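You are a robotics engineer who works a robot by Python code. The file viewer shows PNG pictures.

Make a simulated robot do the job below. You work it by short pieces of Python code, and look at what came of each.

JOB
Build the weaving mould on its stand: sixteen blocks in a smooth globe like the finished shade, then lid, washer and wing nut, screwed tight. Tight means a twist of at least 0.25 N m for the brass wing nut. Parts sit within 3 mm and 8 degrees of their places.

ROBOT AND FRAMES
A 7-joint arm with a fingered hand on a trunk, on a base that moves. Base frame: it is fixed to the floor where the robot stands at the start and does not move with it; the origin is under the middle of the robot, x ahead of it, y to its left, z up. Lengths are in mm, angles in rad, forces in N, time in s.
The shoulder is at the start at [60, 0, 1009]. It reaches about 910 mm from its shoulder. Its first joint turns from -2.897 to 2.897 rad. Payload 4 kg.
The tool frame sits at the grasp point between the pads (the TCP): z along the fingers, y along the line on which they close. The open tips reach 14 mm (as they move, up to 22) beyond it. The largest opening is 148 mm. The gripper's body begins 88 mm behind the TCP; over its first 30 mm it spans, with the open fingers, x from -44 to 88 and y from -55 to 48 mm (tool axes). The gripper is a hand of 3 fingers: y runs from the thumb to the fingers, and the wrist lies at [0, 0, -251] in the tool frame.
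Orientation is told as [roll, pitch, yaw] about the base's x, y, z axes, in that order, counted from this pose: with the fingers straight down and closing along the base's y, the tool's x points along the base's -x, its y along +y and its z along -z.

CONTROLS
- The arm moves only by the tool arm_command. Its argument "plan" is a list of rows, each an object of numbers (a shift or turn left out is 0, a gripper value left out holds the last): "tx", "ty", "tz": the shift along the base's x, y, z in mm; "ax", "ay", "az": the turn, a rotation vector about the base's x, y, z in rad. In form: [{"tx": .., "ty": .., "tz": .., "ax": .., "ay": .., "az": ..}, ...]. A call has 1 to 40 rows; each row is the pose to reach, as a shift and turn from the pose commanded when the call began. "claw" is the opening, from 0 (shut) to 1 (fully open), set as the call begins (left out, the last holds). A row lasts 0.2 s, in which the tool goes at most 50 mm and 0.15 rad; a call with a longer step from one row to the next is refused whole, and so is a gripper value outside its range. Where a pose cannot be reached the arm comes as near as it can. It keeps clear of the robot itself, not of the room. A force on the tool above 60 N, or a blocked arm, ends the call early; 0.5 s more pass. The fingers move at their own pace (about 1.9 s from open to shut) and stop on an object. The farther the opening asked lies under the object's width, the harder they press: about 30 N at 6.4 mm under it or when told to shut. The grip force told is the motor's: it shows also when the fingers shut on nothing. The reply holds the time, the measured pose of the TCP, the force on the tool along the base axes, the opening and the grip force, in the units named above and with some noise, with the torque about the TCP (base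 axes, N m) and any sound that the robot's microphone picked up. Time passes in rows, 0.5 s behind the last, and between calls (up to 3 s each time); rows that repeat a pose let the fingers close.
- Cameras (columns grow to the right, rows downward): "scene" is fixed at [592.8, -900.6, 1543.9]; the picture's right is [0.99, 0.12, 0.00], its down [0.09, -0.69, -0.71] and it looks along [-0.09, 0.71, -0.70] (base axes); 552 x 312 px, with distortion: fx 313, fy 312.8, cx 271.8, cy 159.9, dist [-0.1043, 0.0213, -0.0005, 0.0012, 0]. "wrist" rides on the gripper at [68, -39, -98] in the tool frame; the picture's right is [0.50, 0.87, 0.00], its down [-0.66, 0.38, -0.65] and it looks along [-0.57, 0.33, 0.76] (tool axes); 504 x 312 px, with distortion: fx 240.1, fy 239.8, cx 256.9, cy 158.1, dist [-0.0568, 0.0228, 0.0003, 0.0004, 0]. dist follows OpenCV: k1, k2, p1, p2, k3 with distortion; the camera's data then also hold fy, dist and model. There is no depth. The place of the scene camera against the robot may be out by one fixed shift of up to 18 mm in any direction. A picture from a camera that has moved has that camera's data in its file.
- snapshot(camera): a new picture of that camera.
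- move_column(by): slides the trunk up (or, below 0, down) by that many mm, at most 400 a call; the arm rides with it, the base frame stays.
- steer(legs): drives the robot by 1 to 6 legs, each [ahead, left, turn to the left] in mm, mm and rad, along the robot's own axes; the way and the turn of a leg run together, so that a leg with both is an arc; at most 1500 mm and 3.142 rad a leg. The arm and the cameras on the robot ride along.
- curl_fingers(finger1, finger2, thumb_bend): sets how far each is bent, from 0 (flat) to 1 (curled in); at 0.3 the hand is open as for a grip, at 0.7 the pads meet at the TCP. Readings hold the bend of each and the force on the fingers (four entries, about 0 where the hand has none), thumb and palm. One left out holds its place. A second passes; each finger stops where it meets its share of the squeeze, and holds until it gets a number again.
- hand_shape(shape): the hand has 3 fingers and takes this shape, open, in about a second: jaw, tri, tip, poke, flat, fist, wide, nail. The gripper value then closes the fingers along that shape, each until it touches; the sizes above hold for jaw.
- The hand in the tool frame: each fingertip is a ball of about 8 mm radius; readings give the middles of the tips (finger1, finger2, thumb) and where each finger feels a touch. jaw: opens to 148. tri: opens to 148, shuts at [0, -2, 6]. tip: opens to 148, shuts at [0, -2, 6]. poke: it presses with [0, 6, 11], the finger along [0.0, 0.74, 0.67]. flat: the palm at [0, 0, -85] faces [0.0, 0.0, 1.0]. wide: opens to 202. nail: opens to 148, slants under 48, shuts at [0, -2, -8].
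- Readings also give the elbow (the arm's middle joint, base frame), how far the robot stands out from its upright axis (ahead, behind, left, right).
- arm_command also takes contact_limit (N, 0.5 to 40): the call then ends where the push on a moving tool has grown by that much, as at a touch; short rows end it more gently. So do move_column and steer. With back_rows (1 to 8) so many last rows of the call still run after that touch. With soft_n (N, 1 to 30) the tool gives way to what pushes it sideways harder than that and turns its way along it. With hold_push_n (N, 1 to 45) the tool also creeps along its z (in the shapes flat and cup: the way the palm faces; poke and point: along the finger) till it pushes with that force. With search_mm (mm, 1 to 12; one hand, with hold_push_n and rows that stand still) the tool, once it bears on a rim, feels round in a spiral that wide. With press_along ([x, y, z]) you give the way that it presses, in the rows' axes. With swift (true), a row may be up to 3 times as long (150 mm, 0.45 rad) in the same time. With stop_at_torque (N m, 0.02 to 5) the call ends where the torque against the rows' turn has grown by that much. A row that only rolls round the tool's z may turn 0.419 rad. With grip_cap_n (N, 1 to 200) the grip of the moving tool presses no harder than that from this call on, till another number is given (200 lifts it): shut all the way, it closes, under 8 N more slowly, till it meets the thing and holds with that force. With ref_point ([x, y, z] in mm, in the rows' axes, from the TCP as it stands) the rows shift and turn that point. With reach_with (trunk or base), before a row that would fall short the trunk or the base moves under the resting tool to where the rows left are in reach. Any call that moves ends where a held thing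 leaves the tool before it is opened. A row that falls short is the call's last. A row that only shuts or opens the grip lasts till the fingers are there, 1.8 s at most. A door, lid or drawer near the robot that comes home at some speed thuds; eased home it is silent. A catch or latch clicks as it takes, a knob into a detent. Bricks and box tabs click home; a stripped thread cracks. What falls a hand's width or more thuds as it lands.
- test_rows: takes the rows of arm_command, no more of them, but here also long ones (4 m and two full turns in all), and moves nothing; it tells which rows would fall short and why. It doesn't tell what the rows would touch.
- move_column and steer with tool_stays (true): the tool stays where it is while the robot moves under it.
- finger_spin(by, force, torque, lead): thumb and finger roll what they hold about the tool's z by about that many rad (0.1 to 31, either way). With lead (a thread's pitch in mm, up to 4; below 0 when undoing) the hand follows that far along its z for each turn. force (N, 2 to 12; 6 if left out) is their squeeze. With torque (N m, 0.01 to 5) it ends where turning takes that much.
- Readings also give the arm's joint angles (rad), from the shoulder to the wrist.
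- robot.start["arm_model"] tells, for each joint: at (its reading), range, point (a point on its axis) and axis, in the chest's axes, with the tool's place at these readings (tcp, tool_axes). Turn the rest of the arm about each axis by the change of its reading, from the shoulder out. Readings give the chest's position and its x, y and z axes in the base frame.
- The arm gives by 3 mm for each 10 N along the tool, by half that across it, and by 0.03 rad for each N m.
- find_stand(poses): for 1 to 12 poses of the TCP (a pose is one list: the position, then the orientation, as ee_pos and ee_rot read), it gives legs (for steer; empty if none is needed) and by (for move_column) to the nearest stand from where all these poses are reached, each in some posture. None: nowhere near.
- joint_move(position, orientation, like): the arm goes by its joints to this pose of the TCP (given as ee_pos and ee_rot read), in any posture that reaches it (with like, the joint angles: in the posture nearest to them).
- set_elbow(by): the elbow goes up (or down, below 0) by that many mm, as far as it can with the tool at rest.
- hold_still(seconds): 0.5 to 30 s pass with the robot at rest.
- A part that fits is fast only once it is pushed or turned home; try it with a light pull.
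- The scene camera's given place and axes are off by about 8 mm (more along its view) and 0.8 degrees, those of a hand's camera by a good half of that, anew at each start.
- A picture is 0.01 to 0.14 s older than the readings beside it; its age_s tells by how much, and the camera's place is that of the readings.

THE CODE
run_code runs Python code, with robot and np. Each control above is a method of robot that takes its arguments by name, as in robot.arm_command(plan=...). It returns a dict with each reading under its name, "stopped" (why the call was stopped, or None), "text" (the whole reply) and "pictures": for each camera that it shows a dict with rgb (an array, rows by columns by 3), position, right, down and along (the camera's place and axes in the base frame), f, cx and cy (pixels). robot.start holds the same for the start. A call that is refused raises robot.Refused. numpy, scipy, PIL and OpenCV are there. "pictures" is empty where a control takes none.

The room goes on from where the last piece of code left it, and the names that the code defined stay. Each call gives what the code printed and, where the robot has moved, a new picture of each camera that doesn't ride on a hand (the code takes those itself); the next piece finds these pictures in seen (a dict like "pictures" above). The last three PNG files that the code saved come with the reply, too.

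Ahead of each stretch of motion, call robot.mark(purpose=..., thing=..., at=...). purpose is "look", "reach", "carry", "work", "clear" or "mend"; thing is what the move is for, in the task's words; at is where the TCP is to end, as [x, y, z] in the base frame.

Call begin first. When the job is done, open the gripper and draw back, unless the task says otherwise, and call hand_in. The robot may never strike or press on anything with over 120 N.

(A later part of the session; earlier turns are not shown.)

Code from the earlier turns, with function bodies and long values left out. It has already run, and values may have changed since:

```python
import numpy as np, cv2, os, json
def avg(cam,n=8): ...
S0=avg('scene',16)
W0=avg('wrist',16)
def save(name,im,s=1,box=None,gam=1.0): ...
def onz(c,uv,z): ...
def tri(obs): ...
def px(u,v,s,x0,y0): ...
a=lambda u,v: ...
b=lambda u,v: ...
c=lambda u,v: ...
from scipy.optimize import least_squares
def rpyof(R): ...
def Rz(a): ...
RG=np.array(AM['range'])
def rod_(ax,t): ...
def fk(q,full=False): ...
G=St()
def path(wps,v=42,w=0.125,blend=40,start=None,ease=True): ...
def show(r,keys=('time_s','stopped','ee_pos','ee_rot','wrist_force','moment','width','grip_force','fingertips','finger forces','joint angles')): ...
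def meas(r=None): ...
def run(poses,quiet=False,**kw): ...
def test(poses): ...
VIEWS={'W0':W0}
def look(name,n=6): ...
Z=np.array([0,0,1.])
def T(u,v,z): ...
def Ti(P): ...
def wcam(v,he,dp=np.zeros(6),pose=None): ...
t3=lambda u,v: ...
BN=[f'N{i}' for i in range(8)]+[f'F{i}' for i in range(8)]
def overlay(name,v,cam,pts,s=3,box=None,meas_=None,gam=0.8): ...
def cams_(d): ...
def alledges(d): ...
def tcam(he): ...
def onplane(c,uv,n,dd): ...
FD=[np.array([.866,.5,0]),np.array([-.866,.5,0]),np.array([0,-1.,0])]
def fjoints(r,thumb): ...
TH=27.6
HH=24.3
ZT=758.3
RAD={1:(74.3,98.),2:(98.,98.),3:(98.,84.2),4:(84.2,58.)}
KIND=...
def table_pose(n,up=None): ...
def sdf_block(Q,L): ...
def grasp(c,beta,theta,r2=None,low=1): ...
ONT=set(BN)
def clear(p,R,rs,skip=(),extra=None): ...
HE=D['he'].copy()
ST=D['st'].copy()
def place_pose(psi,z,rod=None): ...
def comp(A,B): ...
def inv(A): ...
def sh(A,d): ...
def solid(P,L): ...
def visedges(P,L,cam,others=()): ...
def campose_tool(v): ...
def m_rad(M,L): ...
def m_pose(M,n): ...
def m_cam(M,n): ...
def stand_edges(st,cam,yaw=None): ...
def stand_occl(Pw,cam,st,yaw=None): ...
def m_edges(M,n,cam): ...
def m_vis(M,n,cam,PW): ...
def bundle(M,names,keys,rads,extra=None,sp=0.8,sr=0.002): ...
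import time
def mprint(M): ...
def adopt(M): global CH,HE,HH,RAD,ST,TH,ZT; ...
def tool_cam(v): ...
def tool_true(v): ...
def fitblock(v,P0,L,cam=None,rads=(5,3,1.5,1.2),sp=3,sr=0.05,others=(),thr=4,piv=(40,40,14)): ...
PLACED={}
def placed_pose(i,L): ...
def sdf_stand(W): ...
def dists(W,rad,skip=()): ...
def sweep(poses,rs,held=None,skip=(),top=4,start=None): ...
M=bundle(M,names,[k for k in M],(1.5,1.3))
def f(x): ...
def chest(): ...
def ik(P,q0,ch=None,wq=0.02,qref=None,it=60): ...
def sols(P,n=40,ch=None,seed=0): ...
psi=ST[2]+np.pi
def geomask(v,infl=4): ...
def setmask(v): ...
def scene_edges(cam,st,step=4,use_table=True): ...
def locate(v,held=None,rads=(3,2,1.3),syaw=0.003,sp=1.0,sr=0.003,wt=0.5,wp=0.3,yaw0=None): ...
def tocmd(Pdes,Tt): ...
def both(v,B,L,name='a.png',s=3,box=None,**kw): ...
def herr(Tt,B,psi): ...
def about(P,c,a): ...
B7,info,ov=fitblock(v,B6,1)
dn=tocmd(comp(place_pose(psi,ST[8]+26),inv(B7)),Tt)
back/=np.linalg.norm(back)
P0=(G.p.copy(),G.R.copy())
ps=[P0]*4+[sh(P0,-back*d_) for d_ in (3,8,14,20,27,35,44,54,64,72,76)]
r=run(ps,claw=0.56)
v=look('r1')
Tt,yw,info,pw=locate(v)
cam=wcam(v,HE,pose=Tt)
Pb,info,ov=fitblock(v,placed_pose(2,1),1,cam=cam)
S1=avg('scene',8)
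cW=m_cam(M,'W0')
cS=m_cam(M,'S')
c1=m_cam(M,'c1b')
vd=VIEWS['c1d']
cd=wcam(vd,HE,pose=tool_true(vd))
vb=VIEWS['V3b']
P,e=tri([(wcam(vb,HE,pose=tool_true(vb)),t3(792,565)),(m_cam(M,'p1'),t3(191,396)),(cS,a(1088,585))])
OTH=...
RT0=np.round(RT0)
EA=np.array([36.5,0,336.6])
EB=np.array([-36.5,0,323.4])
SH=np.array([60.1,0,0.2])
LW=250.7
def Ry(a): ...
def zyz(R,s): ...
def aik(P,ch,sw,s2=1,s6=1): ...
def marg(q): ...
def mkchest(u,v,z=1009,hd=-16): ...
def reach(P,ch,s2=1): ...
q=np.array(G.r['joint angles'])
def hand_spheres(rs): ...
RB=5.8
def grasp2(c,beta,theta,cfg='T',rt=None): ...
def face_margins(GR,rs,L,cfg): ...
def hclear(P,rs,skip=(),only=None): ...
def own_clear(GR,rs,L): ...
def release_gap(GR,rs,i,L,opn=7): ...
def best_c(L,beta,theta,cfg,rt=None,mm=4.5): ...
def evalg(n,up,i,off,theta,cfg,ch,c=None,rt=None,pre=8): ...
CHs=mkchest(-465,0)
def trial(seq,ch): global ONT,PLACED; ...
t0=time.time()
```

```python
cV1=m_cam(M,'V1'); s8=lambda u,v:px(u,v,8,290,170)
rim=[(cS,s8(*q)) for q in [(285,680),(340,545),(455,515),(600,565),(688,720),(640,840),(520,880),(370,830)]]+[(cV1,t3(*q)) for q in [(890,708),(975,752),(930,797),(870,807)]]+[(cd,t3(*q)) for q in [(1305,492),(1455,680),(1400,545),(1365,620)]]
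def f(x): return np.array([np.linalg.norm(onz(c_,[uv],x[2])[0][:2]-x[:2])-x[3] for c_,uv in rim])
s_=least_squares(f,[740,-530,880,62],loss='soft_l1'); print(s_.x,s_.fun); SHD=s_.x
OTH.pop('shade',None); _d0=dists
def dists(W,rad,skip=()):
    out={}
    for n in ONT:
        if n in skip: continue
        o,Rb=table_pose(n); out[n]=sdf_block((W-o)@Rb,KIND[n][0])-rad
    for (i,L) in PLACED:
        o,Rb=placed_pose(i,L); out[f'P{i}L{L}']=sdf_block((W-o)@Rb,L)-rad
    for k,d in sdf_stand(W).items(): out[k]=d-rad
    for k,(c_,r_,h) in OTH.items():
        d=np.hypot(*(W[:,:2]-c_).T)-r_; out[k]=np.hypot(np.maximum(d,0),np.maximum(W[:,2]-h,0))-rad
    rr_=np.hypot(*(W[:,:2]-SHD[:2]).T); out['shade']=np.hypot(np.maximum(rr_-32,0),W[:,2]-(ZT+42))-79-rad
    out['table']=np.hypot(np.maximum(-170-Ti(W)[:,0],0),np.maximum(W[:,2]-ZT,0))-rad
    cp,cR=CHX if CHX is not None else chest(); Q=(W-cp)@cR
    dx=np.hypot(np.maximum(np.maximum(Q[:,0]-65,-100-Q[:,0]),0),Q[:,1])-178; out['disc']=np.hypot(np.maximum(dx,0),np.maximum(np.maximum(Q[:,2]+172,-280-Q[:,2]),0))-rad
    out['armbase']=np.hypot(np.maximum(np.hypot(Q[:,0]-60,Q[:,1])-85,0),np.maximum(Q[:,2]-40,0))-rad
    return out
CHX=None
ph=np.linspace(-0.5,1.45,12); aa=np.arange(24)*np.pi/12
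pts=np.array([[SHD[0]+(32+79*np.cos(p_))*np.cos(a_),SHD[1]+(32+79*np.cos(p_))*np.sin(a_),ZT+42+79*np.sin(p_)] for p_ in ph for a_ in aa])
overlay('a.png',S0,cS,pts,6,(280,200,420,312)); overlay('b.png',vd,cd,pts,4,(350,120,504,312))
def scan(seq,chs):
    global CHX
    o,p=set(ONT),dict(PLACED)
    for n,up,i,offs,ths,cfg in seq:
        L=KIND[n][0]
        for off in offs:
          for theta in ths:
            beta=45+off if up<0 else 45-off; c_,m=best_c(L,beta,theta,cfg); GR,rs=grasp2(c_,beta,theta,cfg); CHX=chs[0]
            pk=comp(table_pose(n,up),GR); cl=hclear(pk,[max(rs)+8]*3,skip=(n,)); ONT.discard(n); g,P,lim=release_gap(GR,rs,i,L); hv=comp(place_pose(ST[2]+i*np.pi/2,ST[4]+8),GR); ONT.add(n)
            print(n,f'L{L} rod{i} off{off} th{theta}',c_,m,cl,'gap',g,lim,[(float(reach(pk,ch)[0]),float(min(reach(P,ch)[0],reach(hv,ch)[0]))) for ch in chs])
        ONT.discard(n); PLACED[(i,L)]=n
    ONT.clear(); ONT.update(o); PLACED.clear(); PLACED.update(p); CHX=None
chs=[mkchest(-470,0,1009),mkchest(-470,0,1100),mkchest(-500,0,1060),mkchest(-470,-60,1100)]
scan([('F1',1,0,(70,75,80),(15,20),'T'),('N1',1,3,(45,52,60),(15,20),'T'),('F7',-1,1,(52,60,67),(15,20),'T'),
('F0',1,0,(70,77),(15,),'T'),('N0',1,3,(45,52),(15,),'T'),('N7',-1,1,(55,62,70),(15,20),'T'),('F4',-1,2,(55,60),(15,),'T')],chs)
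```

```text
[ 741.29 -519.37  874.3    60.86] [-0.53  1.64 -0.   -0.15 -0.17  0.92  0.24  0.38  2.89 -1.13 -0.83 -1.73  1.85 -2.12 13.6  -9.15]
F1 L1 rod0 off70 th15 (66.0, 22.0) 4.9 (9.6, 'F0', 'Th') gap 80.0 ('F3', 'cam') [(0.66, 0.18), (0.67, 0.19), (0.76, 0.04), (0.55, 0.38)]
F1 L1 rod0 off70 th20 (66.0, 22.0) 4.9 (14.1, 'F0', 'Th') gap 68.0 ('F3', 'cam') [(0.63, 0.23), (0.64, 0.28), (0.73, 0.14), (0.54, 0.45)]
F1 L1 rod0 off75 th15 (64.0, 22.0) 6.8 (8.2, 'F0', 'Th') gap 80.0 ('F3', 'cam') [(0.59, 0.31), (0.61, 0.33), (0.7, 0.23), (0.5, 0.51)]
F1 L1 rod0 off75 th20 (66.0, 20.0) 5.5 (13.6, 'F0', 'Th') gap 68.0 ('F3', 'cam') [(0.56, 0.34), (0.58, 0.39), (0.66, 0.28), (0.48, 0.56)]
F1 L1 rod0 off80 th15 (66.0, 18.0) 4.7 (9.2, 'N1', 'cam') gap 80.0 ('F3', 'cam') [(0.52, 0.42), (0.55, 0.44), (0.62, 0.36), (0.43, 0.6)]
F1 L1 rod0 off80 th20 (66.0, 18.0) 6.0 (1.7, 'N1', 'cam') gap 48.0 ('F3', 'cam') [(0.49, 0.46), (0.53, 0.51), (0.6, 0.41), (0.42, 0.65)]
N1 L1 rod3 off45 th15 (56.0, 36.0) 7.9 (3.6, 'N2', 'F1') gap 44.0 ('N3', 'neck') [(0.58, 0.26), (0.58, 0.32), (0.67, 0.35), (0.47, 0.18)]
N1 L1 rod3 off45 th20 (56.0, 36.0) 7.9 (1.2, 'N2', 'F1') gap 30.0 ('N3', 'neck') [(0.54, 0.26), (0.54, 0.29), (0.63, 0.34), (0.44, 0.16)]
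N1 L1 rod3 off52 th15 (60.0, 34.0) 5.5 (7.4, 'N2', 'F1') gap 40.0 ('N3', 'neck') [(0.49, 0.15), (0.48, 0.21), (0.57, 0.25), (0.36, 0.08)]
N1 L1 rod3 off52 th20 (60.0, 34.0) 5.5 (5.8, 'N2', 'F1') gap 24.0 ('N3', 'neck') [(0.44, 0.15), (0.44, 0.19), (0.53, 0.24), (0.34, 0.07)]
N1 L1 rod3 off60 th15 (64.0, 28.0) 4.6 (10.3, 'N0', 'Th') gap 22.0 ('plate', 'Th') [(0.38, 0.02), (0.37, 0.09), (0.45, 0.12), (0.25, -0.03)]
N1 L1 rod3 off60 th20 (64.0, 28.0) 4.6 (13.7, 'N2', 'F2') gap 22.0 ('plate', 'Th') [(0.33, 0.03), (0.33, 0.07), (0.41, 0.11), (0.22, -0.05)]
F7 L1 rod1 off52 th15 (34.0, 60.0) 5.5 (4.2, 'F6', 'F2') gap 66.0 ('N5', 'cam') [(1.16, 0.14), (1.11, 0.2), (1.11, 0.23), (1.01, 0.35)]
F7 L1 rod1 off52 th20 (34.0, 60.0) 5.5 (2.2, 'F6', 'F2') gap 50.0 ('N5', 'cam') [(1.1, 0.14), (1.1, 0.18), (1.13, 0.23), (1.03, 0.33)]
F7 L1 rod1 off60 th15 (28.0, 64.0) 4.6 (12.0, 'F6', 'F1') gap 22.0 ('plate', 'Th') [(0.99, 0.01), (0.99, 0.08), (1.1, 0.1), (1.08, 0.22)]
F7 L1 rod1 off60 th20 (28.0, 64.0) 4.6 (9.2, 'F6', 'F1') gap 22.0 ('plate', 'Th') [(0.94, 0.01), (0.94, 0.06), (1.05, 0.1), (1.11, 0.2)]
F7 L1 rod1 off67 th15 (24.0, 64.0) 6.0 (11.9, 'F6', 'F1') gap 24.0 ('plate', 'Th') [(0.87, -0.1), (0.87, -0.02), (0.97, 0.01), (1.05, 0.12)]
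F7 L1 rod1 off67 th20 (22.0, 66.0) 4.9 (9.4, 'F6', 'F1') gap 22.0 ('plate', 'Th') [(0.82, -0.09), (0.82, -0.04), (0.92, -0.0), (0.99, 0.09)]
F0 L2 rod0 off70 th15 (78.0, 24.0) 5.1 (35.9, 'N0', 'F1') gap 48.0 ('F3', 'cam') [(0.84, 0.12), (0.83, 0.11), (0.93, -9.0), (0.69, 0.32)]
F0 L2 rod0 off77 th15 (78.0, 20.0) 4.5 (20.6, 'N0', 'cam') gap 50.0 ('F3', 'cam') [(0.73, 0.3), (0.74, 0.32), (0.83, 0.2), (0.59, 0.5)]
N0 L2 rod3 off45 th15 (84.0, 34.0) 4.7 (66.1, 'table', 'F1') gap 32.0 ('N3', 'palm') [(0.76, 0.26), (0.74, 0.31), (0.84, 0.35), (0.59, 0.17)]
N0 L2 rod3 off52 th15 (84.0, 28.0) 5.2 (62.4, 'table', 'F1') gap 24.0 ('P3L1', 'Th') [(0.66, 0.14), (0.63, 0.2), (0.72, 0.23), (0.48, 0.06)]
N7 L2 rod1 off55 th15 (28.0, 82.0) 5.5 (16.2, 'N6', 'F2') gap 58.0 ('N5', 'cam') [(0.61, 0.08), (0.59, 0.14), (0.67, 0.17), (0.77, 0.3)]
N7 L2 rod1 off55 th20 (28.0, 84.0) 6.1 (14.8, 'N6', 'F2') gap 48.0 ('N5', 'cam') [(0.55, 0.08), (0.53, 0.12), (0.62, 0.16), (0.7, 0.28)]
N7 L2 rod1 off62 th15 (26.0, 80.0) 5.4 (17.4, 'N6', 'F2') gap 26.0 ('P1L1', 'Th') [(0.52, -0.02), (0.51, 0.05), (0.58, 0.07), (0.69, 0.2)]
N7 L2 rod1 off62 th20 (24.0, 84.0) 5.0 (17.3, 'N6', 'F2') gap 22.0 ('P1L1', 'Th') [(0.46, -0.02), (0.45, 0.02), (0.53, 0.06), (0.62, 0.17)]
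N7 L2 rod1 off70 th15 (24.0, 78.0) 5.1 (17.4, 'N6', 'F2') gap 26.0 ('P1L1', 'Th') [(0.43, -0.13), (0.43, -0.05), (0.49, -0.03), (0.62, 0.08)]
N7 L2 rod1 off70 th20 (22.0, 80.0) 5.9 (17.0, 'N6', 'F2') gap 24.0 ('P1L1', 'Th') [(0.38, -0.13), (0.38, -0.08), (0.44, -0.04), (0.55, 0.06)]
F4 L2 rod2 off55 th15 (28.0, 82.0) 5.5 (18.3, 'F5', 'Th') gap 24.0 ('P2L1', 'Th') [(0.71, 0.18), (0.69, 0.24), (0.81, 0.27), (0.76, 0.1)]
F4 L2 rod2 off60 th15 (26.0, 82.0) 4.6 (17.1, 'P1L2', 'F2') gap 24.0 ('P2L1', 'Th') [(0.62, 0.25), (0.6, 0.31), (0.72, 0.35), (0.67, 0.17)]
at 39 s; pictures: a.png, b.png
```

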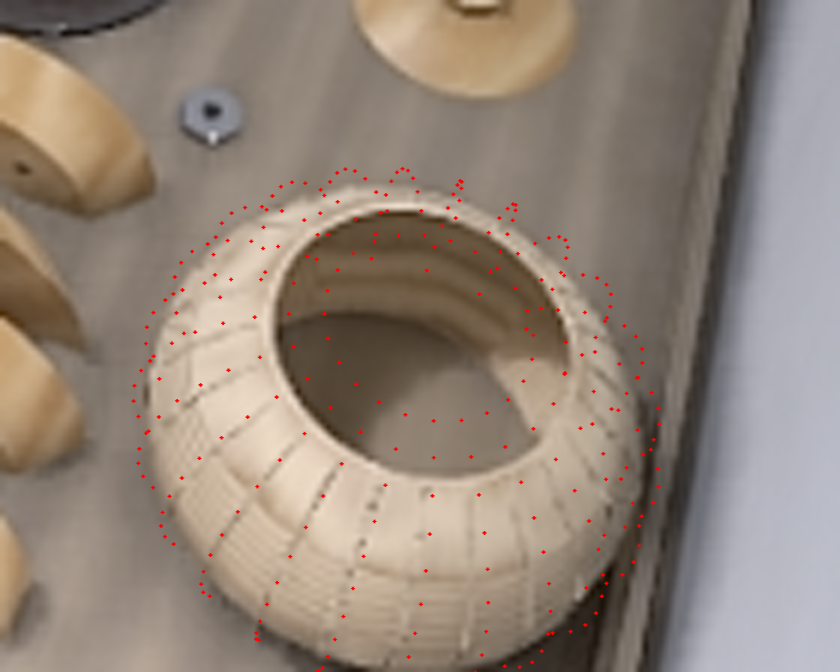

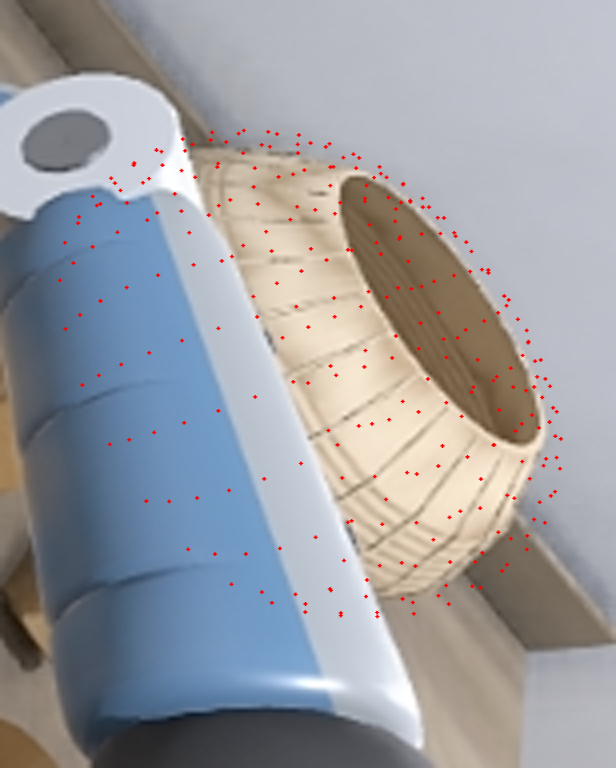

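```python
chs=[mkchest(-500,-40,1009),mkchest(-500,-40,1090),mkchest(-480,-40,1090),mkchest(-500,-70,1090)]
scan([('N1',1,0,(80,85,90),(15,20),'T'),('F1',1,3,(45,50),(15,20),'T'),('F7',-1,1,(58,62),(15,),'T'),
('N0',1,0,(80,85,90),(15,),'T'),('F0',1,3,(45,50),(15,),'T'),('N7',-1,1,(62,),(15,20),'T'),('F4',1,2,(45,55),(15,),'T'),
('F5',-1,0,(75,80,85,90),(15,),'T'),('N5',1,3,(45,),(15,),'T'),('F6',-1,1,(45,),(15,),'T'),('N2',-1,2,(45,55,60),(15,),'T'),
('F2',1,0,(70,80),(10,15),'P'),('N3',1,3,(30,45),(15,),'P'),('N6',-1,2,(30,45,60),(15,),'P'),('F3',-1,1,(25,35,),(15,),'P')],chs)
```

```text
N1 L1 rod0 off80 th15 (66.0, 18.0) 4.7 (9.7, 'N0', 'Th') gap 80.0 ('F3', 'cam') [(0.13, 0.46), (0.15, 0.48), (0.1, 0.54), (0.09, 0.55)]
N1 L1 rod0 off80 th20 (66.0, 18.0) 6.0 (14.2, 'N0', 'Th') gap 48.0 ('F3', 'cam') [(0.09, 0.5), (0.12, 0.54), (0.07, 0.59), (0.07, 0.6)]
N1 L1 rod0 off85 th15 (68.0, 16.0) 4.6 (12.3, 'N0', 'Th') gap 58.0 ('F3', 'palm') [(0.08, 0.58), (0.11, 0.58), (0.07, 0.61), (0.05, 0.62)]
N1 L1 rod0 off85 th20 (68.0, 14.0) 4.6 (16.7, 'N0', 'Th') gap 48.0 ('F3', 'palm') [(0.04, 0.61), (0.08, 0.62), (0.03, 0.67), (0.02, 0.7)]
N1 L1 rod0 off90 th15 (68.0, 14.0) 4.8 (14.3, 'N0', 'Th') gap 62.0 ('F3', 'palm') [(0.04, 0.69), (0.08, 0.66), (0.04, 0.7), (0.02, 0.71)]
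N1 L1 rod0 off90 th20 (68.0, 12.0) 5.0 (16.7, 'N2', 'F1') gap 52.0 ('F3', 'palm') [(0.0, 0.72), (0.06, 0.72), (0.01, 0.75), (-0.0, 0.74)]
F1 L1 rod3 off45 th15 (56.0, 36.0) 7.9 (2.9, 'F2', 'F1') gap 44.0 ('N3', 'neck') [(1.13, 0.24), (1.11, 0.29), (1.08, 0.24), (1.13, 0.23)]
F1 L1 rod3 off45 th20 (56.0, 36.0) 7.9 (1.7, 'F2', 'F1') gap 30.0 ('N3', 'neck') [(1.15, 0.25), (1.11, 0.28), (1.05, 0.22), (1.1, 0.22)]
F1 L1 rod3 off50 th15 (60.0, 34.0) 5.5 (7.5, 'F2', 'F1') gap 42.0 ('N3', 'neck') [(1.08, 0.16), (1.07, 0.21), (0.98, 0.16), (1.02, 0.16)]
F1 L1 rod3 off50 th20 (60.0, 34.0) 5.5 (3.8, 'F2', 'F1') gap 26.0 ('N3', 'neck') [(1.04, 0.17), (1.04, 0.2), (0.95, 0.15), (0.99, 0.15)]
F7 L1 rod1 off58 th15 (28.0, 64.0) 4.6 (11.7, 'F6', 'F1') gap 22.0 ('plate', 'Th') [(1.16, 0.2), (1.06, 0.25), (1.1, 0.21), (1.01, 0.33)]
F7 L1 rod1 off62 th15 (28.0, 64.0) 4.6 (12.4, 'F6', 'F1') gap 22.0 ('plate', 'Th') [(1.19, 0.14), (1.09, 0.2), (1.11, 0.15), (1.03, 0.27)]
N0 L2 rod0 off80 th15 (74.0, 20.0) 6.7 (40.6, 'table', 'F1') gap 52.0 ('F3', 'cam') [(0.3, 0.43), (0.31, 0.44), (0.27, 0.5), (0.24, 0.53)]
N0 L2 rod0 off85 th15 (76.0, 16.0) 4.7 (40.6, 'table', 'F1') gap 30.0 ('F3', 'cam') [(0.25, 0.55), (0.27, 0.55), (0.23, 0.6), (0.19, 0.59)]
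N0 L2 rod0 off90 th15 (76.0, 14.0) 4.6 (37.7, 'table', 'F1') gap 34.0 ('F3', 'palm') [(0.21, 0.67), (0.25, 0.63), (0.21, 0.67), (0.17, 0.7)]
F0 L2 rod3 off45 th15 (84.0, 34.0) 4.7 (54.7, 'shade', 'F2') gap 32.0 ('N3', 'palm') [(1.02, 0.23), (1.09, 0.28), (1.14, 0.23), (1.13, 0.21)]
F0 L2 rod3 off50 th15 (84.0, 30.0) 4.9 (60.5, 'shade', 'F2') gap 24.0 ('P3L1', 'Th') [(1.13, 0.14), (1.15, 0.19), (1.1, 0.15), (1.12, 0.13)]
N7 L2 rod1 off62 th15 (26.0, 80.0) 5.4 (17.4, 'N6', 'F2') gap 26.0 ('P1L1', 'Th') [(0.72, 0.14), (0.7, 0.19), (0.65, 0.15), (0.8, 0.27)]
N7 L2 rod1 off62 th20 (24.0, 84.0) 5.0 (17.3, 'N6', 'F2') gap 22.0 ('P1L1', 'Th') [(0.65, 0.14), (0.64, 0.17), (0.59, 0.13), (0.73, 0.25)]
F4 L2 rod2 off45 th15 (84.0, 34.0) 4.7 (10.8, 'F5', 'F1') gap 22.0 ('P2L1', 'Th') [(0.78, 0.17), (0.93, 0.22), (0.98, 0.18), (0.87, 0.3)]
F4 L2 rod2 off55 th15 (82.0, 28.0) 5.5 (17.0, 'F5', 'F1') gap 24.0 ('P2L1', 'Th') [(1.04, 0.34), (1.13, 0.38), (1.04, 0.34), (1.12, 0.47)]
F5 L3 rod0 off75 th15 (20.0, 62.0) 4.8 (10.2, 'F6', 'Th') gap 34.0 ('P0L2', 'Th') [(0.62, 0.1), (0.64, 0.08), (0.57, 0.19), (0.7, -9.0)]
F5 L3 rod0 off80 th15 (20.0, 60.0) 4.8 (9.2, 'F6', 'Th') gap 36.0 ('P1L2', 'Th') [(0.56, 0.26), (0.58, 0.26), (0.52, 0.33), (0.64, 0.13)]
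F5 L3 rod0 off85 th15 (16.0, 60.0) 4.7 (12.3, 'F6', 'Th') gap 36.0 ('P1L2', 'Th') [(0.49, 0.39), (0.52, 0.4), (0.46, 0.45), (0.58, 0.29)]
F5 L3 rod0 off90 th15 (14.0, 60.0) 4.8 (14.3, 'F6', 'Th') gap 38.0 ('P1L2', 'Th') [(0.44, 0.51), (0.48, 0.53), (0.42, 0.57), (0.54, 0.43)]
N5 L3 rod3 off45 th15 (68.0, 30.0) 5.5 (14.4, 'N6', 'F1') gap 28.0 ('P3L2', 'Th') [(0.95, 0.22), (0.96, 0.27), (0.89, 0.22), (1.05, 0.21)]
F6 L3 rod1 off45 th15 (30.0, 68.0) 5.5 (50.1, 'table', 'F1') gap 28.0 ('P1L2', 'Th') [(1.05, 0.4), (1.06, 0.44), (1.11, 0.4), (1.02, 0.53)]
N2 L3 rod2 off45 th15 (30.0, 68.0) 5.5 (17.5, 'N3', 'Th') gap 28.0 ('P2L2', 'Th') [(0.76, 0.01), (0.74, 0.07), (0.68, 0.02), (0.67, 0.01)]
N2 L3 rod2 off55 th15 (28.0, 64.0) 5.6 (16.0, 'N3', 'Th') gap 30.0 ('P2L2', 'Th') [(0.61, 0.16), (0.6, 0.21), (0.54, 0.16), (0.53, 0.15)]
N2 L3 rod2 off60 th15 (26.0, 64.0) 5.0 (15.4, 'N3', 'Th') gap 32.0 ('P2L2', 'Th') [(0.54, 0.24), (0.54, 0.28), (0.48, 0.23), (0.46, 0.23)]
F2 L4 rod0 off70 th10 (42.0, 30.0) 6.0 (1.1, 'F3', 'Th') gap 26.0 ('P3L3', 'F2') [(0.63, 0.23), (0.64, 0.21), (0.57, 0.29), (0.6, 0.3)]
F2 L4 rod0 off70 th15 (42.0, 32.0) 5.3 (-2.9, 'F3', 'Th') gap 24.0 ('P3L3', 'F2') [(0.61, 0.26), (0.62, 0.26), (0.55, 0.34), (0.59, 0.35)]
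F2 L4 rod0 off80 th10 (44.0, 28.0) 5.0 (-0.7, 'F3', 'Th') gap 26.0 ('P3L3', 'F2') [(0.48, 0.49), (0.51, 0.47), (0.44, 0.53), (0.47, 0.55)]
F2 L4 rod0 off80 th15 (44.0, 30.0) 4.5 (-4.7, 'F3', 'Th') gap 24.0 ('P3L3', 'F2') [(0.46, 0.51), (0.49, 0.52), (0.42, 0.57), (0.45, 0.58)]
N3 L4 rod3 off30 th15 (38.0, 32.0) 8.5 (6.2, 'P3L3', 'cam') gap 24.0 ('P2L3', 'F2') [(0.68, 0.47), (0.69, 0.53), (0.61, 0.47), (0.67, 0.46)]
N3 L4 rod3 off45 th15 (44.0, 30.0) 4.9 (16.9, 'P2L2', 'Th') gap 24.0 ('P2L3', 'F2') [(0.43, 0.22), (0.42, 0.28), (0.35, 0.23), (0.41, 0.23)]
N6 L4 rod2 off30 th15 (32.0, 38.0) 8.5 (29.7, 'table', 'Th') gap 46.0 ('P3L4', 'F1') [(1.03, -0.19), (1.03, -0.12), (0.95, -0.17), (1.12, -0.15)]
N6 L4 rod2 off45 th15 (30.0, 44.0) 4.9 (35.6, 'table', 'Th') gap 48.0 ('P3L4', 'F1') [(0.78, 0.01), (0.77, 0.07), (0.71, 0.02), (0.86, 0.02)]
N6 L4 rod2 off60 th15 (32.0, 42.0) 5.3 (33.7, 'table', 'Th') gap 52.0 ('P3L4', 'F1') [(0.58, 0.23), (0.58, 0.28), (0.52, 0.22), (0.66, 0.22)]
F3 L4 rod1 off25 th15 (34.0, 40.0) 5.6 (31.8, 'table', 'Th') gap 38.0 ('P2L4', 'F1') [(0.4, 0.76), (0.52, 0.8), (0.61, 0.75), (0.57, 0.89)]
F3 L4 rod1 off35 th15 (32.0, 38.0) 8.5 (29.7, 'table', 'Th') gap 48.0 ('P2L4', 'F1') [(0.71, 0.57), (0.85, 0.61), (0.91, 0.56), (0.89, 0.7)]
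at 39 s; pictures: none, as the robot has not moved
```

```python
chs=[mkchest(-535,0,1009),mkchest(-535,0,1080),mkchest(-515,0,1080),mkchest(-515,0,1140)]
scan([('N1',1,0,(85,),(18,),'T'),('F1',1,3,(55,58),(15,18),'T'),('F7',-1,1,(58,),(15,),'T'),
('N0',1,0,(85,),(15,),'T'),('F0',1,3,(52,58),(15,),'T'),('N7',-1,1,(62,),(15,),'T'),('F4',1,2,(45,55),(15,),'T'),
('F5',-1,0,(80,85),(15,),'T'),('N5',1,3,(45,),(15,),'T'),('F6',-1,1,(45,),(15,),'T'),('N2',-1,2,(45,55),(15,),'T'),
('F2',1,0,(75,80),(10,),'P'),('N3',1,3,(45,),(15,),'P'),('F3',-1,2,(45,),(15,),'P'),('N6',-1,1,(10,25,),(15,),'P')],chs)
```

```text
N1 L1 rod0 off85 th18 (66.0, 16.0) 5.9 (14.5, 'N0', 'Th') gap 50.0 ('F3', 'palm') [(0.24, 0.39), (0.26, 0.4), (0.21, 0.48), (0.28, 0.42)]
F1 L1 rod3 off55 th15 (62.0, 32.0) 4.7 (10.4, 'F0', 'Th') gap 32.0 ('N3', 'neck') [(1.22, 0.27), (1.12, 0.3), (1.11, 0.25), (1.04, 0.32)]
F1 L1 rod3 off55 th18 (62.0, 32.0) 4.7 (9.2, 'F2', 'F1') gap 22.0 ('N3', 'neck') [(1.19, 0.27), (1.12, 0.3), (1.09, 0.24), (1.04, 0.31)]
F1 L1 rod3 off58 th15 (64.0, 28.0) 4.6 (10.6, 'F0', 'Th') gap 22.0 ('N3', 'neck') [(1.14, 0.21), (1.13, 0.25), (1.04, 0.2), (1.06, 0.27)]
F1 L1 rod3 off58 th18 (64.0, 28.0) 4.6 (13.0, 'F0', 'Th') gap 22.0 ('plate', 'Th') [(1.12, 0.21), (1.11, 0.24), (1.02, 0.19), (1.05, 0.26)]
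F7 L1 rod1 off58 th15 (28.0, 64.0) 4.6 (11.7, 'F6', 'F1') gap 22.0 ('plate', 'Th') [(1.18, 0.2), (1.07, 0.24), (1.11, 0.19), (1.0, 0.26)]
N0 L2 rod0 off85 th15 (76.0, 16.0) 4.7 (40.6, 'table', 'F1') gap 30.0 ('F3', 'cam') [(0.44, 0.32), (0.46, 0.28), (0.41, 0.38), (0.46, 0.32)]
F0 L2 rod3 off52 th15 (84.0, 28.0) 5.2 (62.4, 'table', 'F1') gap 24.0 ('P3L1', 'Th') [(1.05, 0.29), (1.04, 0.33), (1.09, 0.28), (0.99, 0.35)]
F0 L2 rod3 off58 th15 (82.0, 26.0) 5.3 (57.5, 'table', 'F1') gap 24.0 ('P3L1', 'Th') [(1.17, 0.2), (1.1, 0.24), (1.14, 0.19), (1.04, 0.26)]
N7 L2 rod1 off62 th15 (26.0, 80.0) 5.4 (17.4, 'N6', 'F2') gap 26.0 ('P1L1', 'Th') [(0.7, 0.13), (0.68, 0.17), (0.62, 0.12), (0.64, 0.2)]
F4 L2 rod2 off45 th15 (84.0, 34.0) 4.7 (10.8, 'F5', 'F1') gap 22.0 ('P2L1', 'Th') [(0.75, 0.16), (0.88, 0.2), (0.94, 0.15), (0.99, 0.23)]
F4 L2 rod2 off55 th15 (82.0, 28.0) 5.5 (17.0, 'F5', 'F1') gap 24.0 ('P2L1', 'Th') [(1.04, 0.32), (1.15, 0.36), (1.1, 0.31), (1.09, 0.38)]
F5 L3 rod0 off80 th15 (20.0, 60.0) 4.8 (9.2, 'F6', 'Th') gap 36.0 ('P1L2', 'Th') [(0.62, 0.27), (0.63, 0.26), (0.56, 0.35), (0.61, 0.32)]
F5 L3 rod0 off85 th15 (16.0, 60.0) 4.7 (12.3, 'F6', 'Th') gap 36.0 ('P1L2', 'Th') [(0.54, 0.42), (0.57, 0.43), (0.5, 0.49), (0.56, 0.46)]
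N5 L3 rod3 off45 th15 (68.0, 30.0) 5.5 (14.4, 'N6', 'F1') gap 28.0 ('P3L2', 'Th') [(0.97, 0.4), (0.96, 0.44), (0.89, 0.39), (0.91, 0.45)]
F6 L3 rod1 off45 th15 (30.0, 68.0) 5.5 (50.1, 'table', 'F1') gap 28.0 ('P1L2', 'Th') [(1.0, 0.39), (1.03, 0.43), (1.09, 0.37), (0.98, 0.44)]
N2 L3 rod2 off45 th15 (30.0, 68.0) 5.5 (17.5, 'N3', 'Th') gap 28.0 ('P2L2', 'Th') [(0.97, 0.18), (0.97, 0.22), (0.9, 0.18), (0.92, 0.25)]
N2 L3 rod2 off55 th15 (28.0, 64.0) 5.6 (16.0, 'N3', 'Th') gap 30.0 ('P2L2', 'Th') [(0.83, 0.34), (0.82, 0.38), (0.75, 0.32), (0.78, 0.39)]
F2 L4 rod0 off75 th10 (42.0, 30.0) 6.4 (-0.4, 'F3', 'Th') gap 26.0 ('P3L3', 'F2') [(0.75, 0.06), (0.76, -9.0), (0.69, 0.15), (0.74, -9.0)]
F2 L4 rod0 off80 th10 (44.0, 28.0) 5.0 (-0.7, 'F3', 'Th') gap 26.0 ('P3L3', 'F2') [(0.67, 0.25), (0.69, 0.21), (0.62, 0.31), (0.67, 0.25)]
N3 L4 rod3 off45 th15 (44.0, 30.0) 4.9 (16.9, 'P2L2', 'Th') gap 24.0 ('P2L3', 'F2') [(0.6, 0.41), (0.58, 0.45), (0.51, 0.4), (0.54, 0.48)]
F3 L4 rod2 off45 th15 (30.0, 44.0) 4.9 (35.6, 'table', 'Th') gap 48.0 ('P3L4', 'F1') [(0.82, 0.19), (0.95, 0.23), (1.0, 0.18), (0.95, 0.25)]
N6 L4 rod1 off10 th15 (34.0, 36.0) 8.6 (21.7, 'table', 'F2') gap 24.0 ('P1L3', 'F1') [(0.55, 0.77), (0.64, 0.75), (0.71, 0.77), (0.76, 0.73)]
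N6 L4 rod1 off25 th15 (34.0, 40.0) 5.6 (31.8, 'table', 'Th') gap 38.0 ('P2L4', 'F1') [(0.9, 0.76), (1.01, 0.8), (1.07, 0.73), (1.01, 0.8)]
at 39 s; pictures: none, as the robot has not moved
```

```python
CHN=(np.array([52,-76,1045.]),np.eye(3))
PLAN=[('N1',1,0,85,18,'T'),('F1',1,3,57,16,'T'),('F7',-1,1,58,15,'T'),('N0',1,0,85,15,'T'),('F0',1,3,52,15,'T'),('N7',-1,1,62,15,'T'),('F4',1,2,55,15,'T'),
('F5',-1,0,83,15,'T'),('N5',1,3,45,15,'T'),('F6',-1,1,45,15,'T'),('N2',-1,2,52,15,'T'),('F2',1,0,80,10,'P'),('N3',1,3,45,15,'P'),('F3',-1,2,45,15,'P'),('N6',-1,1,10,15,'P')]
def table_(P,ch,s2):
    out=[]
    for sw in (-70,-45,-20,0,20,45,70):
        row=[]
        for s6 in (1,-1):
            o=aik(P,ch,np.radians(sw),s2,s6); row.append(o[0] if o else None)
        out.append((sw,row))
    return out
for n,up,i,off,theta,cfg in PLAN:
    L=KIND[n][0]; beta=45+off if up<0 else 45-off; c_,m=best_c(L,beta,theta,cfg); GR,rs=grasp2(c_,beta,theta,cfg)
    pk=comp(table_pose(n,up),GR); P=comp(place_pose(ST[2]+i*np.pi/2,ST[8]+(L-1)*TH+30),GR)
    for nm,X in (('pick',pk),('place',P)):
        tb=table_(X,CHN,1); tb2=table_(X,CHN,-1)
        b_=max(tb,key=lambda t:marg(t[1][0])-abs(t[0])/400)
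        print(n,nm,'s2+ s6+',[round(marg(t[1][0]),1) for t in tb],'s6-',[round(marg(t[1][1]),1) for t in tb],'| s2-',[round(max(marg(t[1][0]),marg(t[1][1])),1) for t in tb2[5:]],b_[0],b_[1][0].round(1)) if 0 else print(n,nm,np.array([marg(t[1][0]) for t in tb]).round(1),np.array([marg(t[1][1]) for t in tb]).round(1),np.array([max(marg(t[1][0]),marg(t[1][1])) for t in tb2[5:]]).round(1),b_[0],b_[1][0].round(1))
```

```text
N1 pick [ 0.2  0.2  0.2  0.1 -0.2  0.2  0.2] [ 0.2  0.2  0.2  0.2  0.2 -0.   0.2] [0.2 0.2] -20 [ 0.5  0.6 -0.6  2.3  2.5  0.7  1.9]
N1 place [-0.3 -0.1  0.1  0.2  0.3  0.4  0.4] [-0.3 -0.1  0.1  0.2  0.3  0.  -0.2] [ 0.  -0.1] 45 [ 1.   1.5  0.8  0.9  0.3  1.6 -2.1]
F1 pick [0.3 0.4 0.8 1.1 1.1 1.  0.7] [0.7 0.7 0.  0.  0.6 1.  0.7] [0.4 0.1] 0 [ 0.7  0.8  0.   1.5 -0.3  0.6 -1.7]
F1 place [-0.2  0.1 -0.  -0.1 -0.1  0.   0.1] [-0.2  0.1  0.3  0.3  0.3  0.3  0.3] [ 0.2 -0. ] -45 [ 0.2  1.2 -0.8  2.3  2.2  1.9 -2.8]
F7 pick [0.7 1.  1.1 1.  0.7 0.4 0.2] [ 0.7  0.9  0.4 -0.1  0.1  0.7  0.7] [-0.1  0.1] -20 [-0.5  0.9 -0.4  1.3  0.7  0.7  1.6]
F7 place [ 0.3  0.1  0.  -0.1 -0.   0.1 -0.2] [ 0.3  0.3  0.3  0.3  0.3  0.1 -0.2] [ 0.1 -0.2] -70 [-1.4  1.5 -1.   2.3 -1.7  0.2 -2.7]
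N0 pick [0.4 0.4 0.4 0.4 0.1 0.4 0.4] [0.4 0.4 0.4 0.4 0.4 0.3 0.4] [0.4 0.2] 0 [1.2 0.6 0.  2.1 2.2 0.4 1.8]
N0 place [-0.3 -0.1  0.   0.1  0.2  0.3  0.4] [-0.3 -0.1  0.   0.1  0.2  0.1 -0.2] [-0.  -0.1] 45 [ 1.   1.5  0.8  0.8  0.3  1.7 -2.1]
F0 pick [0.4 0.5 0.8 1.  1.1 0.9 0.7] [ 0.7  0.5 -0.  -0.1  0.4  0.8  0.7] [0.3 0.1] 0 [ 0.8  0.9  0.   1.2 -0.2  0.8 -2. ]
F0 place [-0.3  0.   0.  -0.  -0.1  0.   0.3] [-0.3  0.   0.3  0.3  0.3  0.3  0.3] [0.3 0. ] 70 [ 2.   1.4  1.1  2.2  0.6  0.2 -2.4]
N7 pick [ 0.7  0.7  0.7  0.7 -0.1  0.   0.1] [ 0.7  0.7  0.7 -0.3  0.7  0.7  0.7] [0.  0.2] 0 [-0.5  0.6  0.   1.9 -0.   0.3  2.3]
N7 place [ 0.2  0.2  0.  -0.1 -0.   0.  -0.2] [ 0.2  0.2  0.2  0.2  0.2  0.  -0.2] [ 0.  -0.2] -45 [-1.2  1.1 -0.8  2.4 -1.9  0.6 -2.8]
F4 pick [0.8 1.  1.1 1.1 1.  0.7 0.4] [ 0.7  0.3 -0.2  0.1  0.5  0.3  0.3] [0.1 0.2] 0 [-0.2  0.8  0.   1.4 -0.4  0.9 -0.9]
F4 place [ 0.4  0.3  0.1 -0.  -0.  -0.  -0.4] [-0.1  0.4  0.4  0.4  0.4 -0.  -0.4] [-0.  -0.4] -45 [-1.2  1.1 -0.8  2.2 -0.9  0.7  2.7]
F5 pick [ 0.5  0.5  0.5 -0.3  0.4  0.3 -0. ] [0.4 0.1 0.2 0.5 0.5 0.5 0.5] [0.4 0.1] -45 [-0.9  1.  -1.   2.   2.2  0.7  0.2]
F5 place [ 0.4  0.4  0.3  0.2  0.  -0.2 -0.4] [-0.3  0.1  0.3  0.2  0.  -0.2 -0.4] [-0.2 -0.4] -45 [-0.5  1.4 -0.8  0.9 -0.4  1.6  2.1]
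N5 pick [0.7 0.9 0.9 0.9 0.9 0.7 0.4] [ 0.7  0.4 -0.1 -0.   0.3  0.1 -0. ] [-0.   0.1] 0 [-0.4  0.7  0.   1.6 -0.3  1.  -0.7]
N5 place [-0.3  0.   0.1  0.1  0.1  0.3  0.4] [-0.3  0.   0.4  0.4  0.4  0.4  0. ] [0.3 0.1] 70 [ 2.   1.4  1.2  2.2  0.3  0.4 -2. ]
F6 pick [0.5 0.8 1.  1.1 1.  0.7 0.5] [ 0.5  0.8  0.4  0.  -0.1  0.4  0.7] [0.  0.1] 0 [-0.1  0.9  0.   1.2  0.3  0.9  1.8]
F6 place [ 0.4  0.3  0.1  0.1  0.1  0.  -0.3] [ 0.   0.4  0.4  0.4  0.4  0.  -0.3] [ 0.  -0.3] -70 [-1.4  1.4 -1.2  2.2 -0.3  0.3  2.1]
N2 pick [0.4 0.7 0.8 0.8 0.8 0.8 0.8] [-0.1 -0.1  0.2  0.1 -0.2  0.4  0.8] [0.4 0.2] 0 [1.  0.7 0.  1.7 0.4 0.8 0.6]
N2 place [-0.4 -0.   0.   0.   0.1  0.3  0.3] [-0.4 -0.   0.3  0.3  0.3  0.3 -0.1] [0.3 0.1] 45 [ 1.8  1.   0.9  2.3  1.   0.6 -2.7]
F2 pick [ 0.6  0.6  0.6  0.5 -0.1  0.4  0.6] [-0.   0.2  0.4  0.6  0.6  0.6  0.6] [0.4 0.1] -20 [ 0.4  0.8 -0.5  1.9  2.   0.4 -0.6]
F2 place [-0.4 -0.3 -0.1  0.   0.1  0.2  0.3] [-0.4 -0.3 -0.1  0.   0.1  0.1 -0.2] [ 0.  -0.1] 45 [1.  1.4 0.8 0.8 0.4 1.8 1.1]
N3 pick [0.5 0.5 0.5 0.5 0.5 0.5 0.5] [ 0.2  0.4 -0.1  0.2  0.5  0.5  0.5] [0.5 0.2] 0 [ 0.6  0.5  0.   2.  -0.5  0.6  1.7]
N3 place [-0.3  0.   0.4  0.4  0.4  0.4  0.4] [-0.3  0.   0.2  0.1  0.2  0.3  0. ] [0.4 0.1] 0 [1.  0.7 0.  2.2 1.6 1.3 0.3]
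F3 pick [0.4 0.5 0.7 0.9 0.9 0.8 0.7] [ 0.4  0.6  0.4 -0.  -0.2  0.3  0.7] [0.3 0.1] 0 [ 0.7  1.   0.   1.2  0.3  1.1 -2.1]
F3 place [-0.4 -0.   0.2  0.2  0.2  0.2  0.2] [-0.4 -0.   0.  -0.  -0.   0.1  0.2] [0.2 0.1] 0 [1.  0.6 0.  2.4 1.6 1.3 0.1]
N6 pick [0.  0.3 0.5 0.6 0.6 0.6 0.5] [ 0.   0.3  0.5  0.2 -0.1 -0.   0.4] [-0.  0.] 20 [ 0.1  1.1  0.4  1.1  0.2  1.4 -1.1]
N6 place [ 0.6  0.8  0.6  0.4  0.2 -0.1 -0.4] [-0.3  0.2  0.5  0.4  0.2 -0.1 -0.4] [-0.1 -0.4] -45 [-0.9  1.2 -0.9  1.5 -0.4  1.2 -1. ]
at 39 s; pictures: none, as the robot has not moved
```

```python
def mkgrasp(n,up,off,theta,cfg,c_=None,rt=None):
    L=KIND[n][0]; beta=45+off if up<0 else 45-off
    if c_ is None: c_,m=best_c(L,beta,theta,cfg,rt)
    GR,rs=grasp2(c_,beta,theta,cfg,rt); Pb=table_pose(n,up); e=Pb[1]@[np.cos(np.radians(beta)),np.sin(np.radians(beta)),0]
    return dict(n=n,up=up,L=L,beta=beta,GR=GR,rs=rs,pk=comp(Pb,GR),e=e,cfg=cfg,c=c_,theta=theta)
g=mkgrasp('N1',1,85,18,'T',(66,16)); print(g['pk'][0],g['e'],face_margins(g['GR'],g['rs'],1,'T'))
pre=sh(g['pk'],g['e']*50+Z*45); print(sweep(path([g['pk']],start=pre,v=10),[35]*3,start=pre))
dB=np.array([54.,-76,0]); pre0=sh(pre,-dB+Z*0)
lift=sh((G.p,G.R),[-15,-10,110])
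qn=np.array(G.r['joint angles']); ql,e=ik(lift,qn); print(ql,e)
def jpath(q0,q1,ch,n=20):
    out=[]
    for s in np.linspace(0,1,n+1): p,R=fk(q0+(q1-q0)*s); out.append((ch[0]+ch[1]@p,ch[1]@R))
    return out
ch=chest()
for sw in (-20,0,20,45):
    for s6 in (1,-1):
        q1,el=aik(pre0,ch,np.radians(sw),1,s6)
        if marg(q1)<0.05: continue
        jp=jpath(ql,q1,ch); P=np.array([p for p,R in jp]); d=P[-1]-P[0]; s=np.clip((P-P[0])@d/(d@d),0,1); dev=np.linalg.norm(P-P[0]-s[:,None]*d,axis=1).max()
        print(sw,s6,q1,round(dev),P[:,2].min().round(),P[:,2].max().round(),sweep(jp,[50]*3,top=2))
print(hclear(pre0,[50]*3),sweep(path([pre],start=pre0,v=10),[50]*3,start=pre0))
# predicted in-hand view
vv=dict(VIEWS['g1c']); overlay('a.png',vv,tool_cam(vv),visedges(inv(g['GR']),1,tool_cam(vv))[1][visedges(inv(g['GR']),1,tool_cam(vv))[3],0],2)
g2=mkgrasp('F7',-1,58,15,'T'); o_=visedges(inv(g2['GR']),1,tool_cam(vv)); overlay('b.png',vv,tool_cam(vv),o_[1][o_[3],0],2)
```

```text
[ 398.97 -470.27  826.72] [-0.62  0.18  0.77] [np.float64(5.860999788046708), np.float64(14.738701981331403), np.float64(6.545759860327578)]
[(3.0, 'N1', 'F1', 10), (14.8, 'N0', 'Th', 10), (16.4, 'N2', 'F2', 10), (28.4, 'table', 'F1', 10)]
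[-1.14 -0.8  -2.2   2.25 -1.93 -0.89  2.03] 2.2037520302736387e-05
-20 1 [ 0.02  0.36 -1.23  2.39  1.85  0.59  2.36] 129 910.0 1018.0 [(59.3, 'N2', 'F2', 19), (66.6, 'N3', 'F2', 1)]
-20 -1 [ 0.02  0.36 -1.23  2.39 -1.29 -0.59 -0.78] 109 910.0 1045.0 [(60.6, 'N2', 'F2', 20), (70.6, 'N3', 'F1', 18)]
0 1 [1.12 0.14 0.   2.39 1.97 0.27 2.09] 241 910.0 1137.0 [(60.6, 'N2', 'F2', 20), (75.0, 'N3', 'F2', 1)]
0 -1 [ 1.12  0.14  0.    2.39 -1.17 -0.27 -1.05] 185 910.0 1120.0 [(60.7, 'N2', 'F2', 20), (75.1, 'N3', 'F2', 0)]
20 1 [ 2.23  0.36  1.23  2.39 -2.55  0.12  0.2 ] 148 890.0 1089.0 [(44.0, 'N2', 'F2', 19), (60.3, 'N3', 'F2', 18)]
20 -1 [ 2.23  0.36  1.23  2.39  0.59 -0.12 -2.94] 286 907.0 1215.0 [(57.0, 'N2', 'F2', 19), (73.0, 'N1', 'F1', 16)]
45 1 [ 2.38  0.75  1.53  2.39 -1.86  0.48 -0.65] 147 823.0 1088.0 [(24.9, 'N2', 'F2', 14), (27.7, 'N3', 'F2', 15)]
45 -1 [ 2.38  0.75  1.53  2.39  1.28 -0.48  2.49] 293 864.0 1227.0 [(28.2, 'N2', 'F2', 15), (38.9, 'N1', 'F2', 15)]
(60.6, 'N2', 'F2') [(35.8, 'N1', 'F1', 10), (39.3, 'N2', 'F1', 10), (50.2, 'N0', 'Th', 10), (81.3, 'N3', 'F2', 0)]
at 39 s; pictures: a.png, b.png
```

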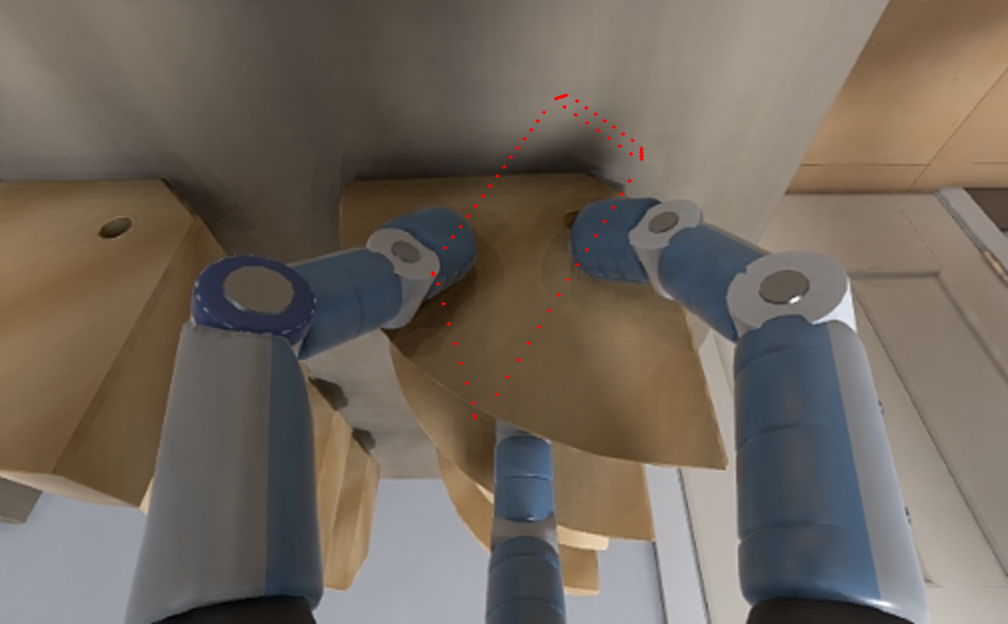

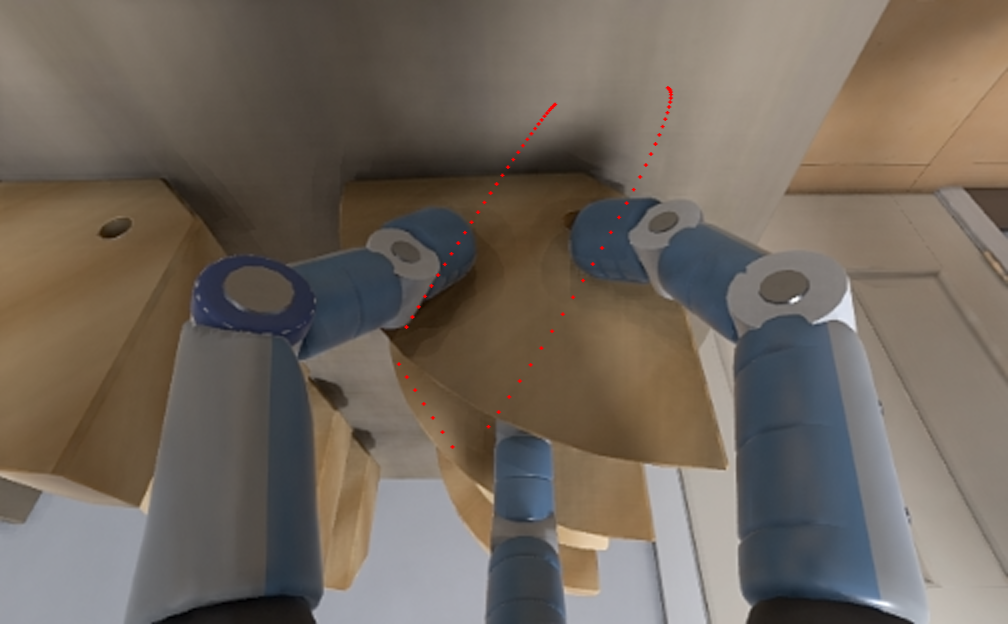

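```python
robot.mark(purpose='reach',thing='bottom-layer block',at=g['pk'][0].tolist())
ps=path([lift]); print(sweep(ps,[50]*3),test(ps))
r=run(ps,claw=0.37)
q1,el=aik(pre0,chest(),np.radians(-10),1,-1); print(q1)
def jmove(P,q):
    r=robot.joint_move(position=P[0].tolist(),orientation=rpyof(P[1]).tolist(),like=[float(x) for x in q]); G.r=r; show(r)
    G.p,G.R=(P[0].copy(),P[1].copy()) if r['stopped'] is None else meas(r); return r
r=jmove(pre0,q1); print(r['text'])
```

```text
[(25.9, 'P2L1', 'F2', 0), (40.0, 'table', 'F2', 0), (50.0, 'N3', 'F2', 2), (54.7, 'foot', 'F2', 0)] every row is in reach
fingertips at the last pose, as now bent (base frame): [[435.0, -250.0, 1000.0], [426.0, -256.0, 915.0], [403.0, -184.0, 956.0]]
time_s=40.8; stopped=None; ee_pos=[416.7, -233.9, 954.9]; ee_rot=[0.165, 1.432, -2.609]; wrist_force=[0.6, -0.1, -0.4]; moment=[0.0, -0.03, -0.01]; width=53.1; grip_force=0.0; fingertips=[[30.4, 16.5, 6.7], [-30.0, 17.1, 6.4], [-0.3, -35.2, 5.7]]; finger forces=[0.1, 0.0, 0.1, 0.0, 0.1, 0.1]; joint angles=[-1.087, -0.838, -2.138, 2.269, -1.953, -0.833, 2.044]
[ 0.3   0.22 -0.89  2.39 -1.27 -0.43 -0.88]
time_s=43.9; stopped=None; ee_pos=[314.7, -385.8, 909.2]; ee_rot=[-0.308, -0.699, -0.289]; wrist_force=[-0.2, 0.6, 0.3]; moment=[-0.01, 0.02, 0.01]; width=53.3; grip_force=0.0; fingertips=[[30.4, 16.5, 6.7], [-30.0, 17.1, 6.4], [-0.3, -35.2, 5.7]]; finger forces=[0.0, 0.0, 0.1, 0.1, 0.0, 0.1]; joint angles=[0.305, 0.208, -0.874, 2.395, -1.269, -0.421, -0.878]
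time_s: 43.9
ee_pos: [314.7, -385.8, 909.2]
ee_rot: [-0.308, -0.699, -0.289]
wrist_force: [-0.2, 0.6, 0.3]
moment: [-0.01, 0.02, 0.01]
width: 53.3
grip_force: 0.0
shape: jaw
bend: [0.55, 0.55, 0.56]
finger forces: [0.0, 0.0, 0.1, 0.1, 0.0, 0.1]
fingertips: [[30.4, 16.5, 6.7], [-30.0, 17.1, 6.4], [-0.3, -35.2, 5.7]]
joint angles: [0.305, 0.208, -0.874, 2.395, -1.269, -0.421, -0.878]
elbow: [139.2, -56.0, 1334.0]
trunk travel left (down, up): [-444.0, 146.0]
robot x, y, heading: [-2.4, -0.1, -0.001]
stands out: [363.0, 285.0, 316.0, 432.0]
chest position: [-0.6, 1.5, 1008.7]
chest axes: [[1.0, 0.0, 0.0], [0.0, 1.0, 0.0], [0.0, 0.0, 1.0]]
at 44 s; pictures: scene
```

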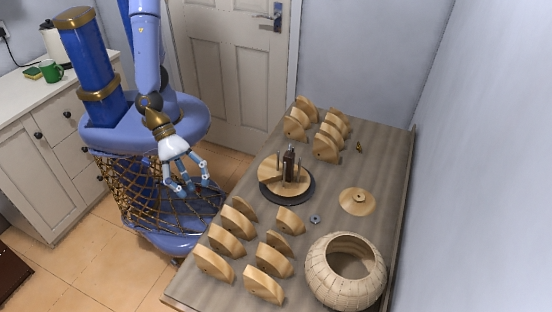

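```python
p_before=meas()[0]
r=robot.steer(legs=[[54,-76,0]]); G.r=r; print(r['text'])
G.p,G.R=meas(r)
v=look('p2'); setmask(v); Tt,yw,info,pw=locate(v,rads=(6,4,2,1.3),sp=4,sr=0.008,wt=1); print(info,Tt[0]-G.p)
overlay('a.png',v,wcam(v,HE,pose=Tt),pw,3)
```

```text
time_s: 45.2
ee_pos: [368.6, -465.4, 908.9]
ee_rot: [-0.309, -0.698, -0.29]
wrist_force: [0.0, -0.2, 0.0]
moment: [-0.02, -0.03, -0.01]
width: 53.3
grip_force: 0.0
shape: jaw
bend: [0.55, 0.55, 0.56]
finger forces: [0.0, 0.0, 0.1, 0.0, 0.0, 0.0]
fingertips: [[30.4, 16.5, 6.7], [-30.0, 17.1, 6.4], [-0.3, -35.2, 5.7]]
joint angles: [0.304, 0.208, -0.874, 2.393, -1.271, -0.419, -0.876]
elbow: [196.9, -134.1, 1332.9]
trunk travel left (down, up): [-444.0, 146.0]
robot x, y, heading: [54.6, -80.4, 0.001]
stands out: [364.0, 336.0, 316.0, 432.0]
chest position: [55.7, -79.6, 1009.4]
chest axes: [[1.0, 0.0011, -0.0001], [-0.0011, 1.0, 0.0003], [0.0001, -0.0003, 1.0]]
{'n': 609, 'nst': 26, 'med': 0.24, 'd': array([0.75, 0.72, 0.88]), 'mrad': array([-0.6,  2.7,  1.3]), 'yaw': -0.05, 'sd': array([0.12, 0.1 , 0.11, 0.16])} [1.2  1.4  1.06]
at 45 s; pictures: scene, a.png
```

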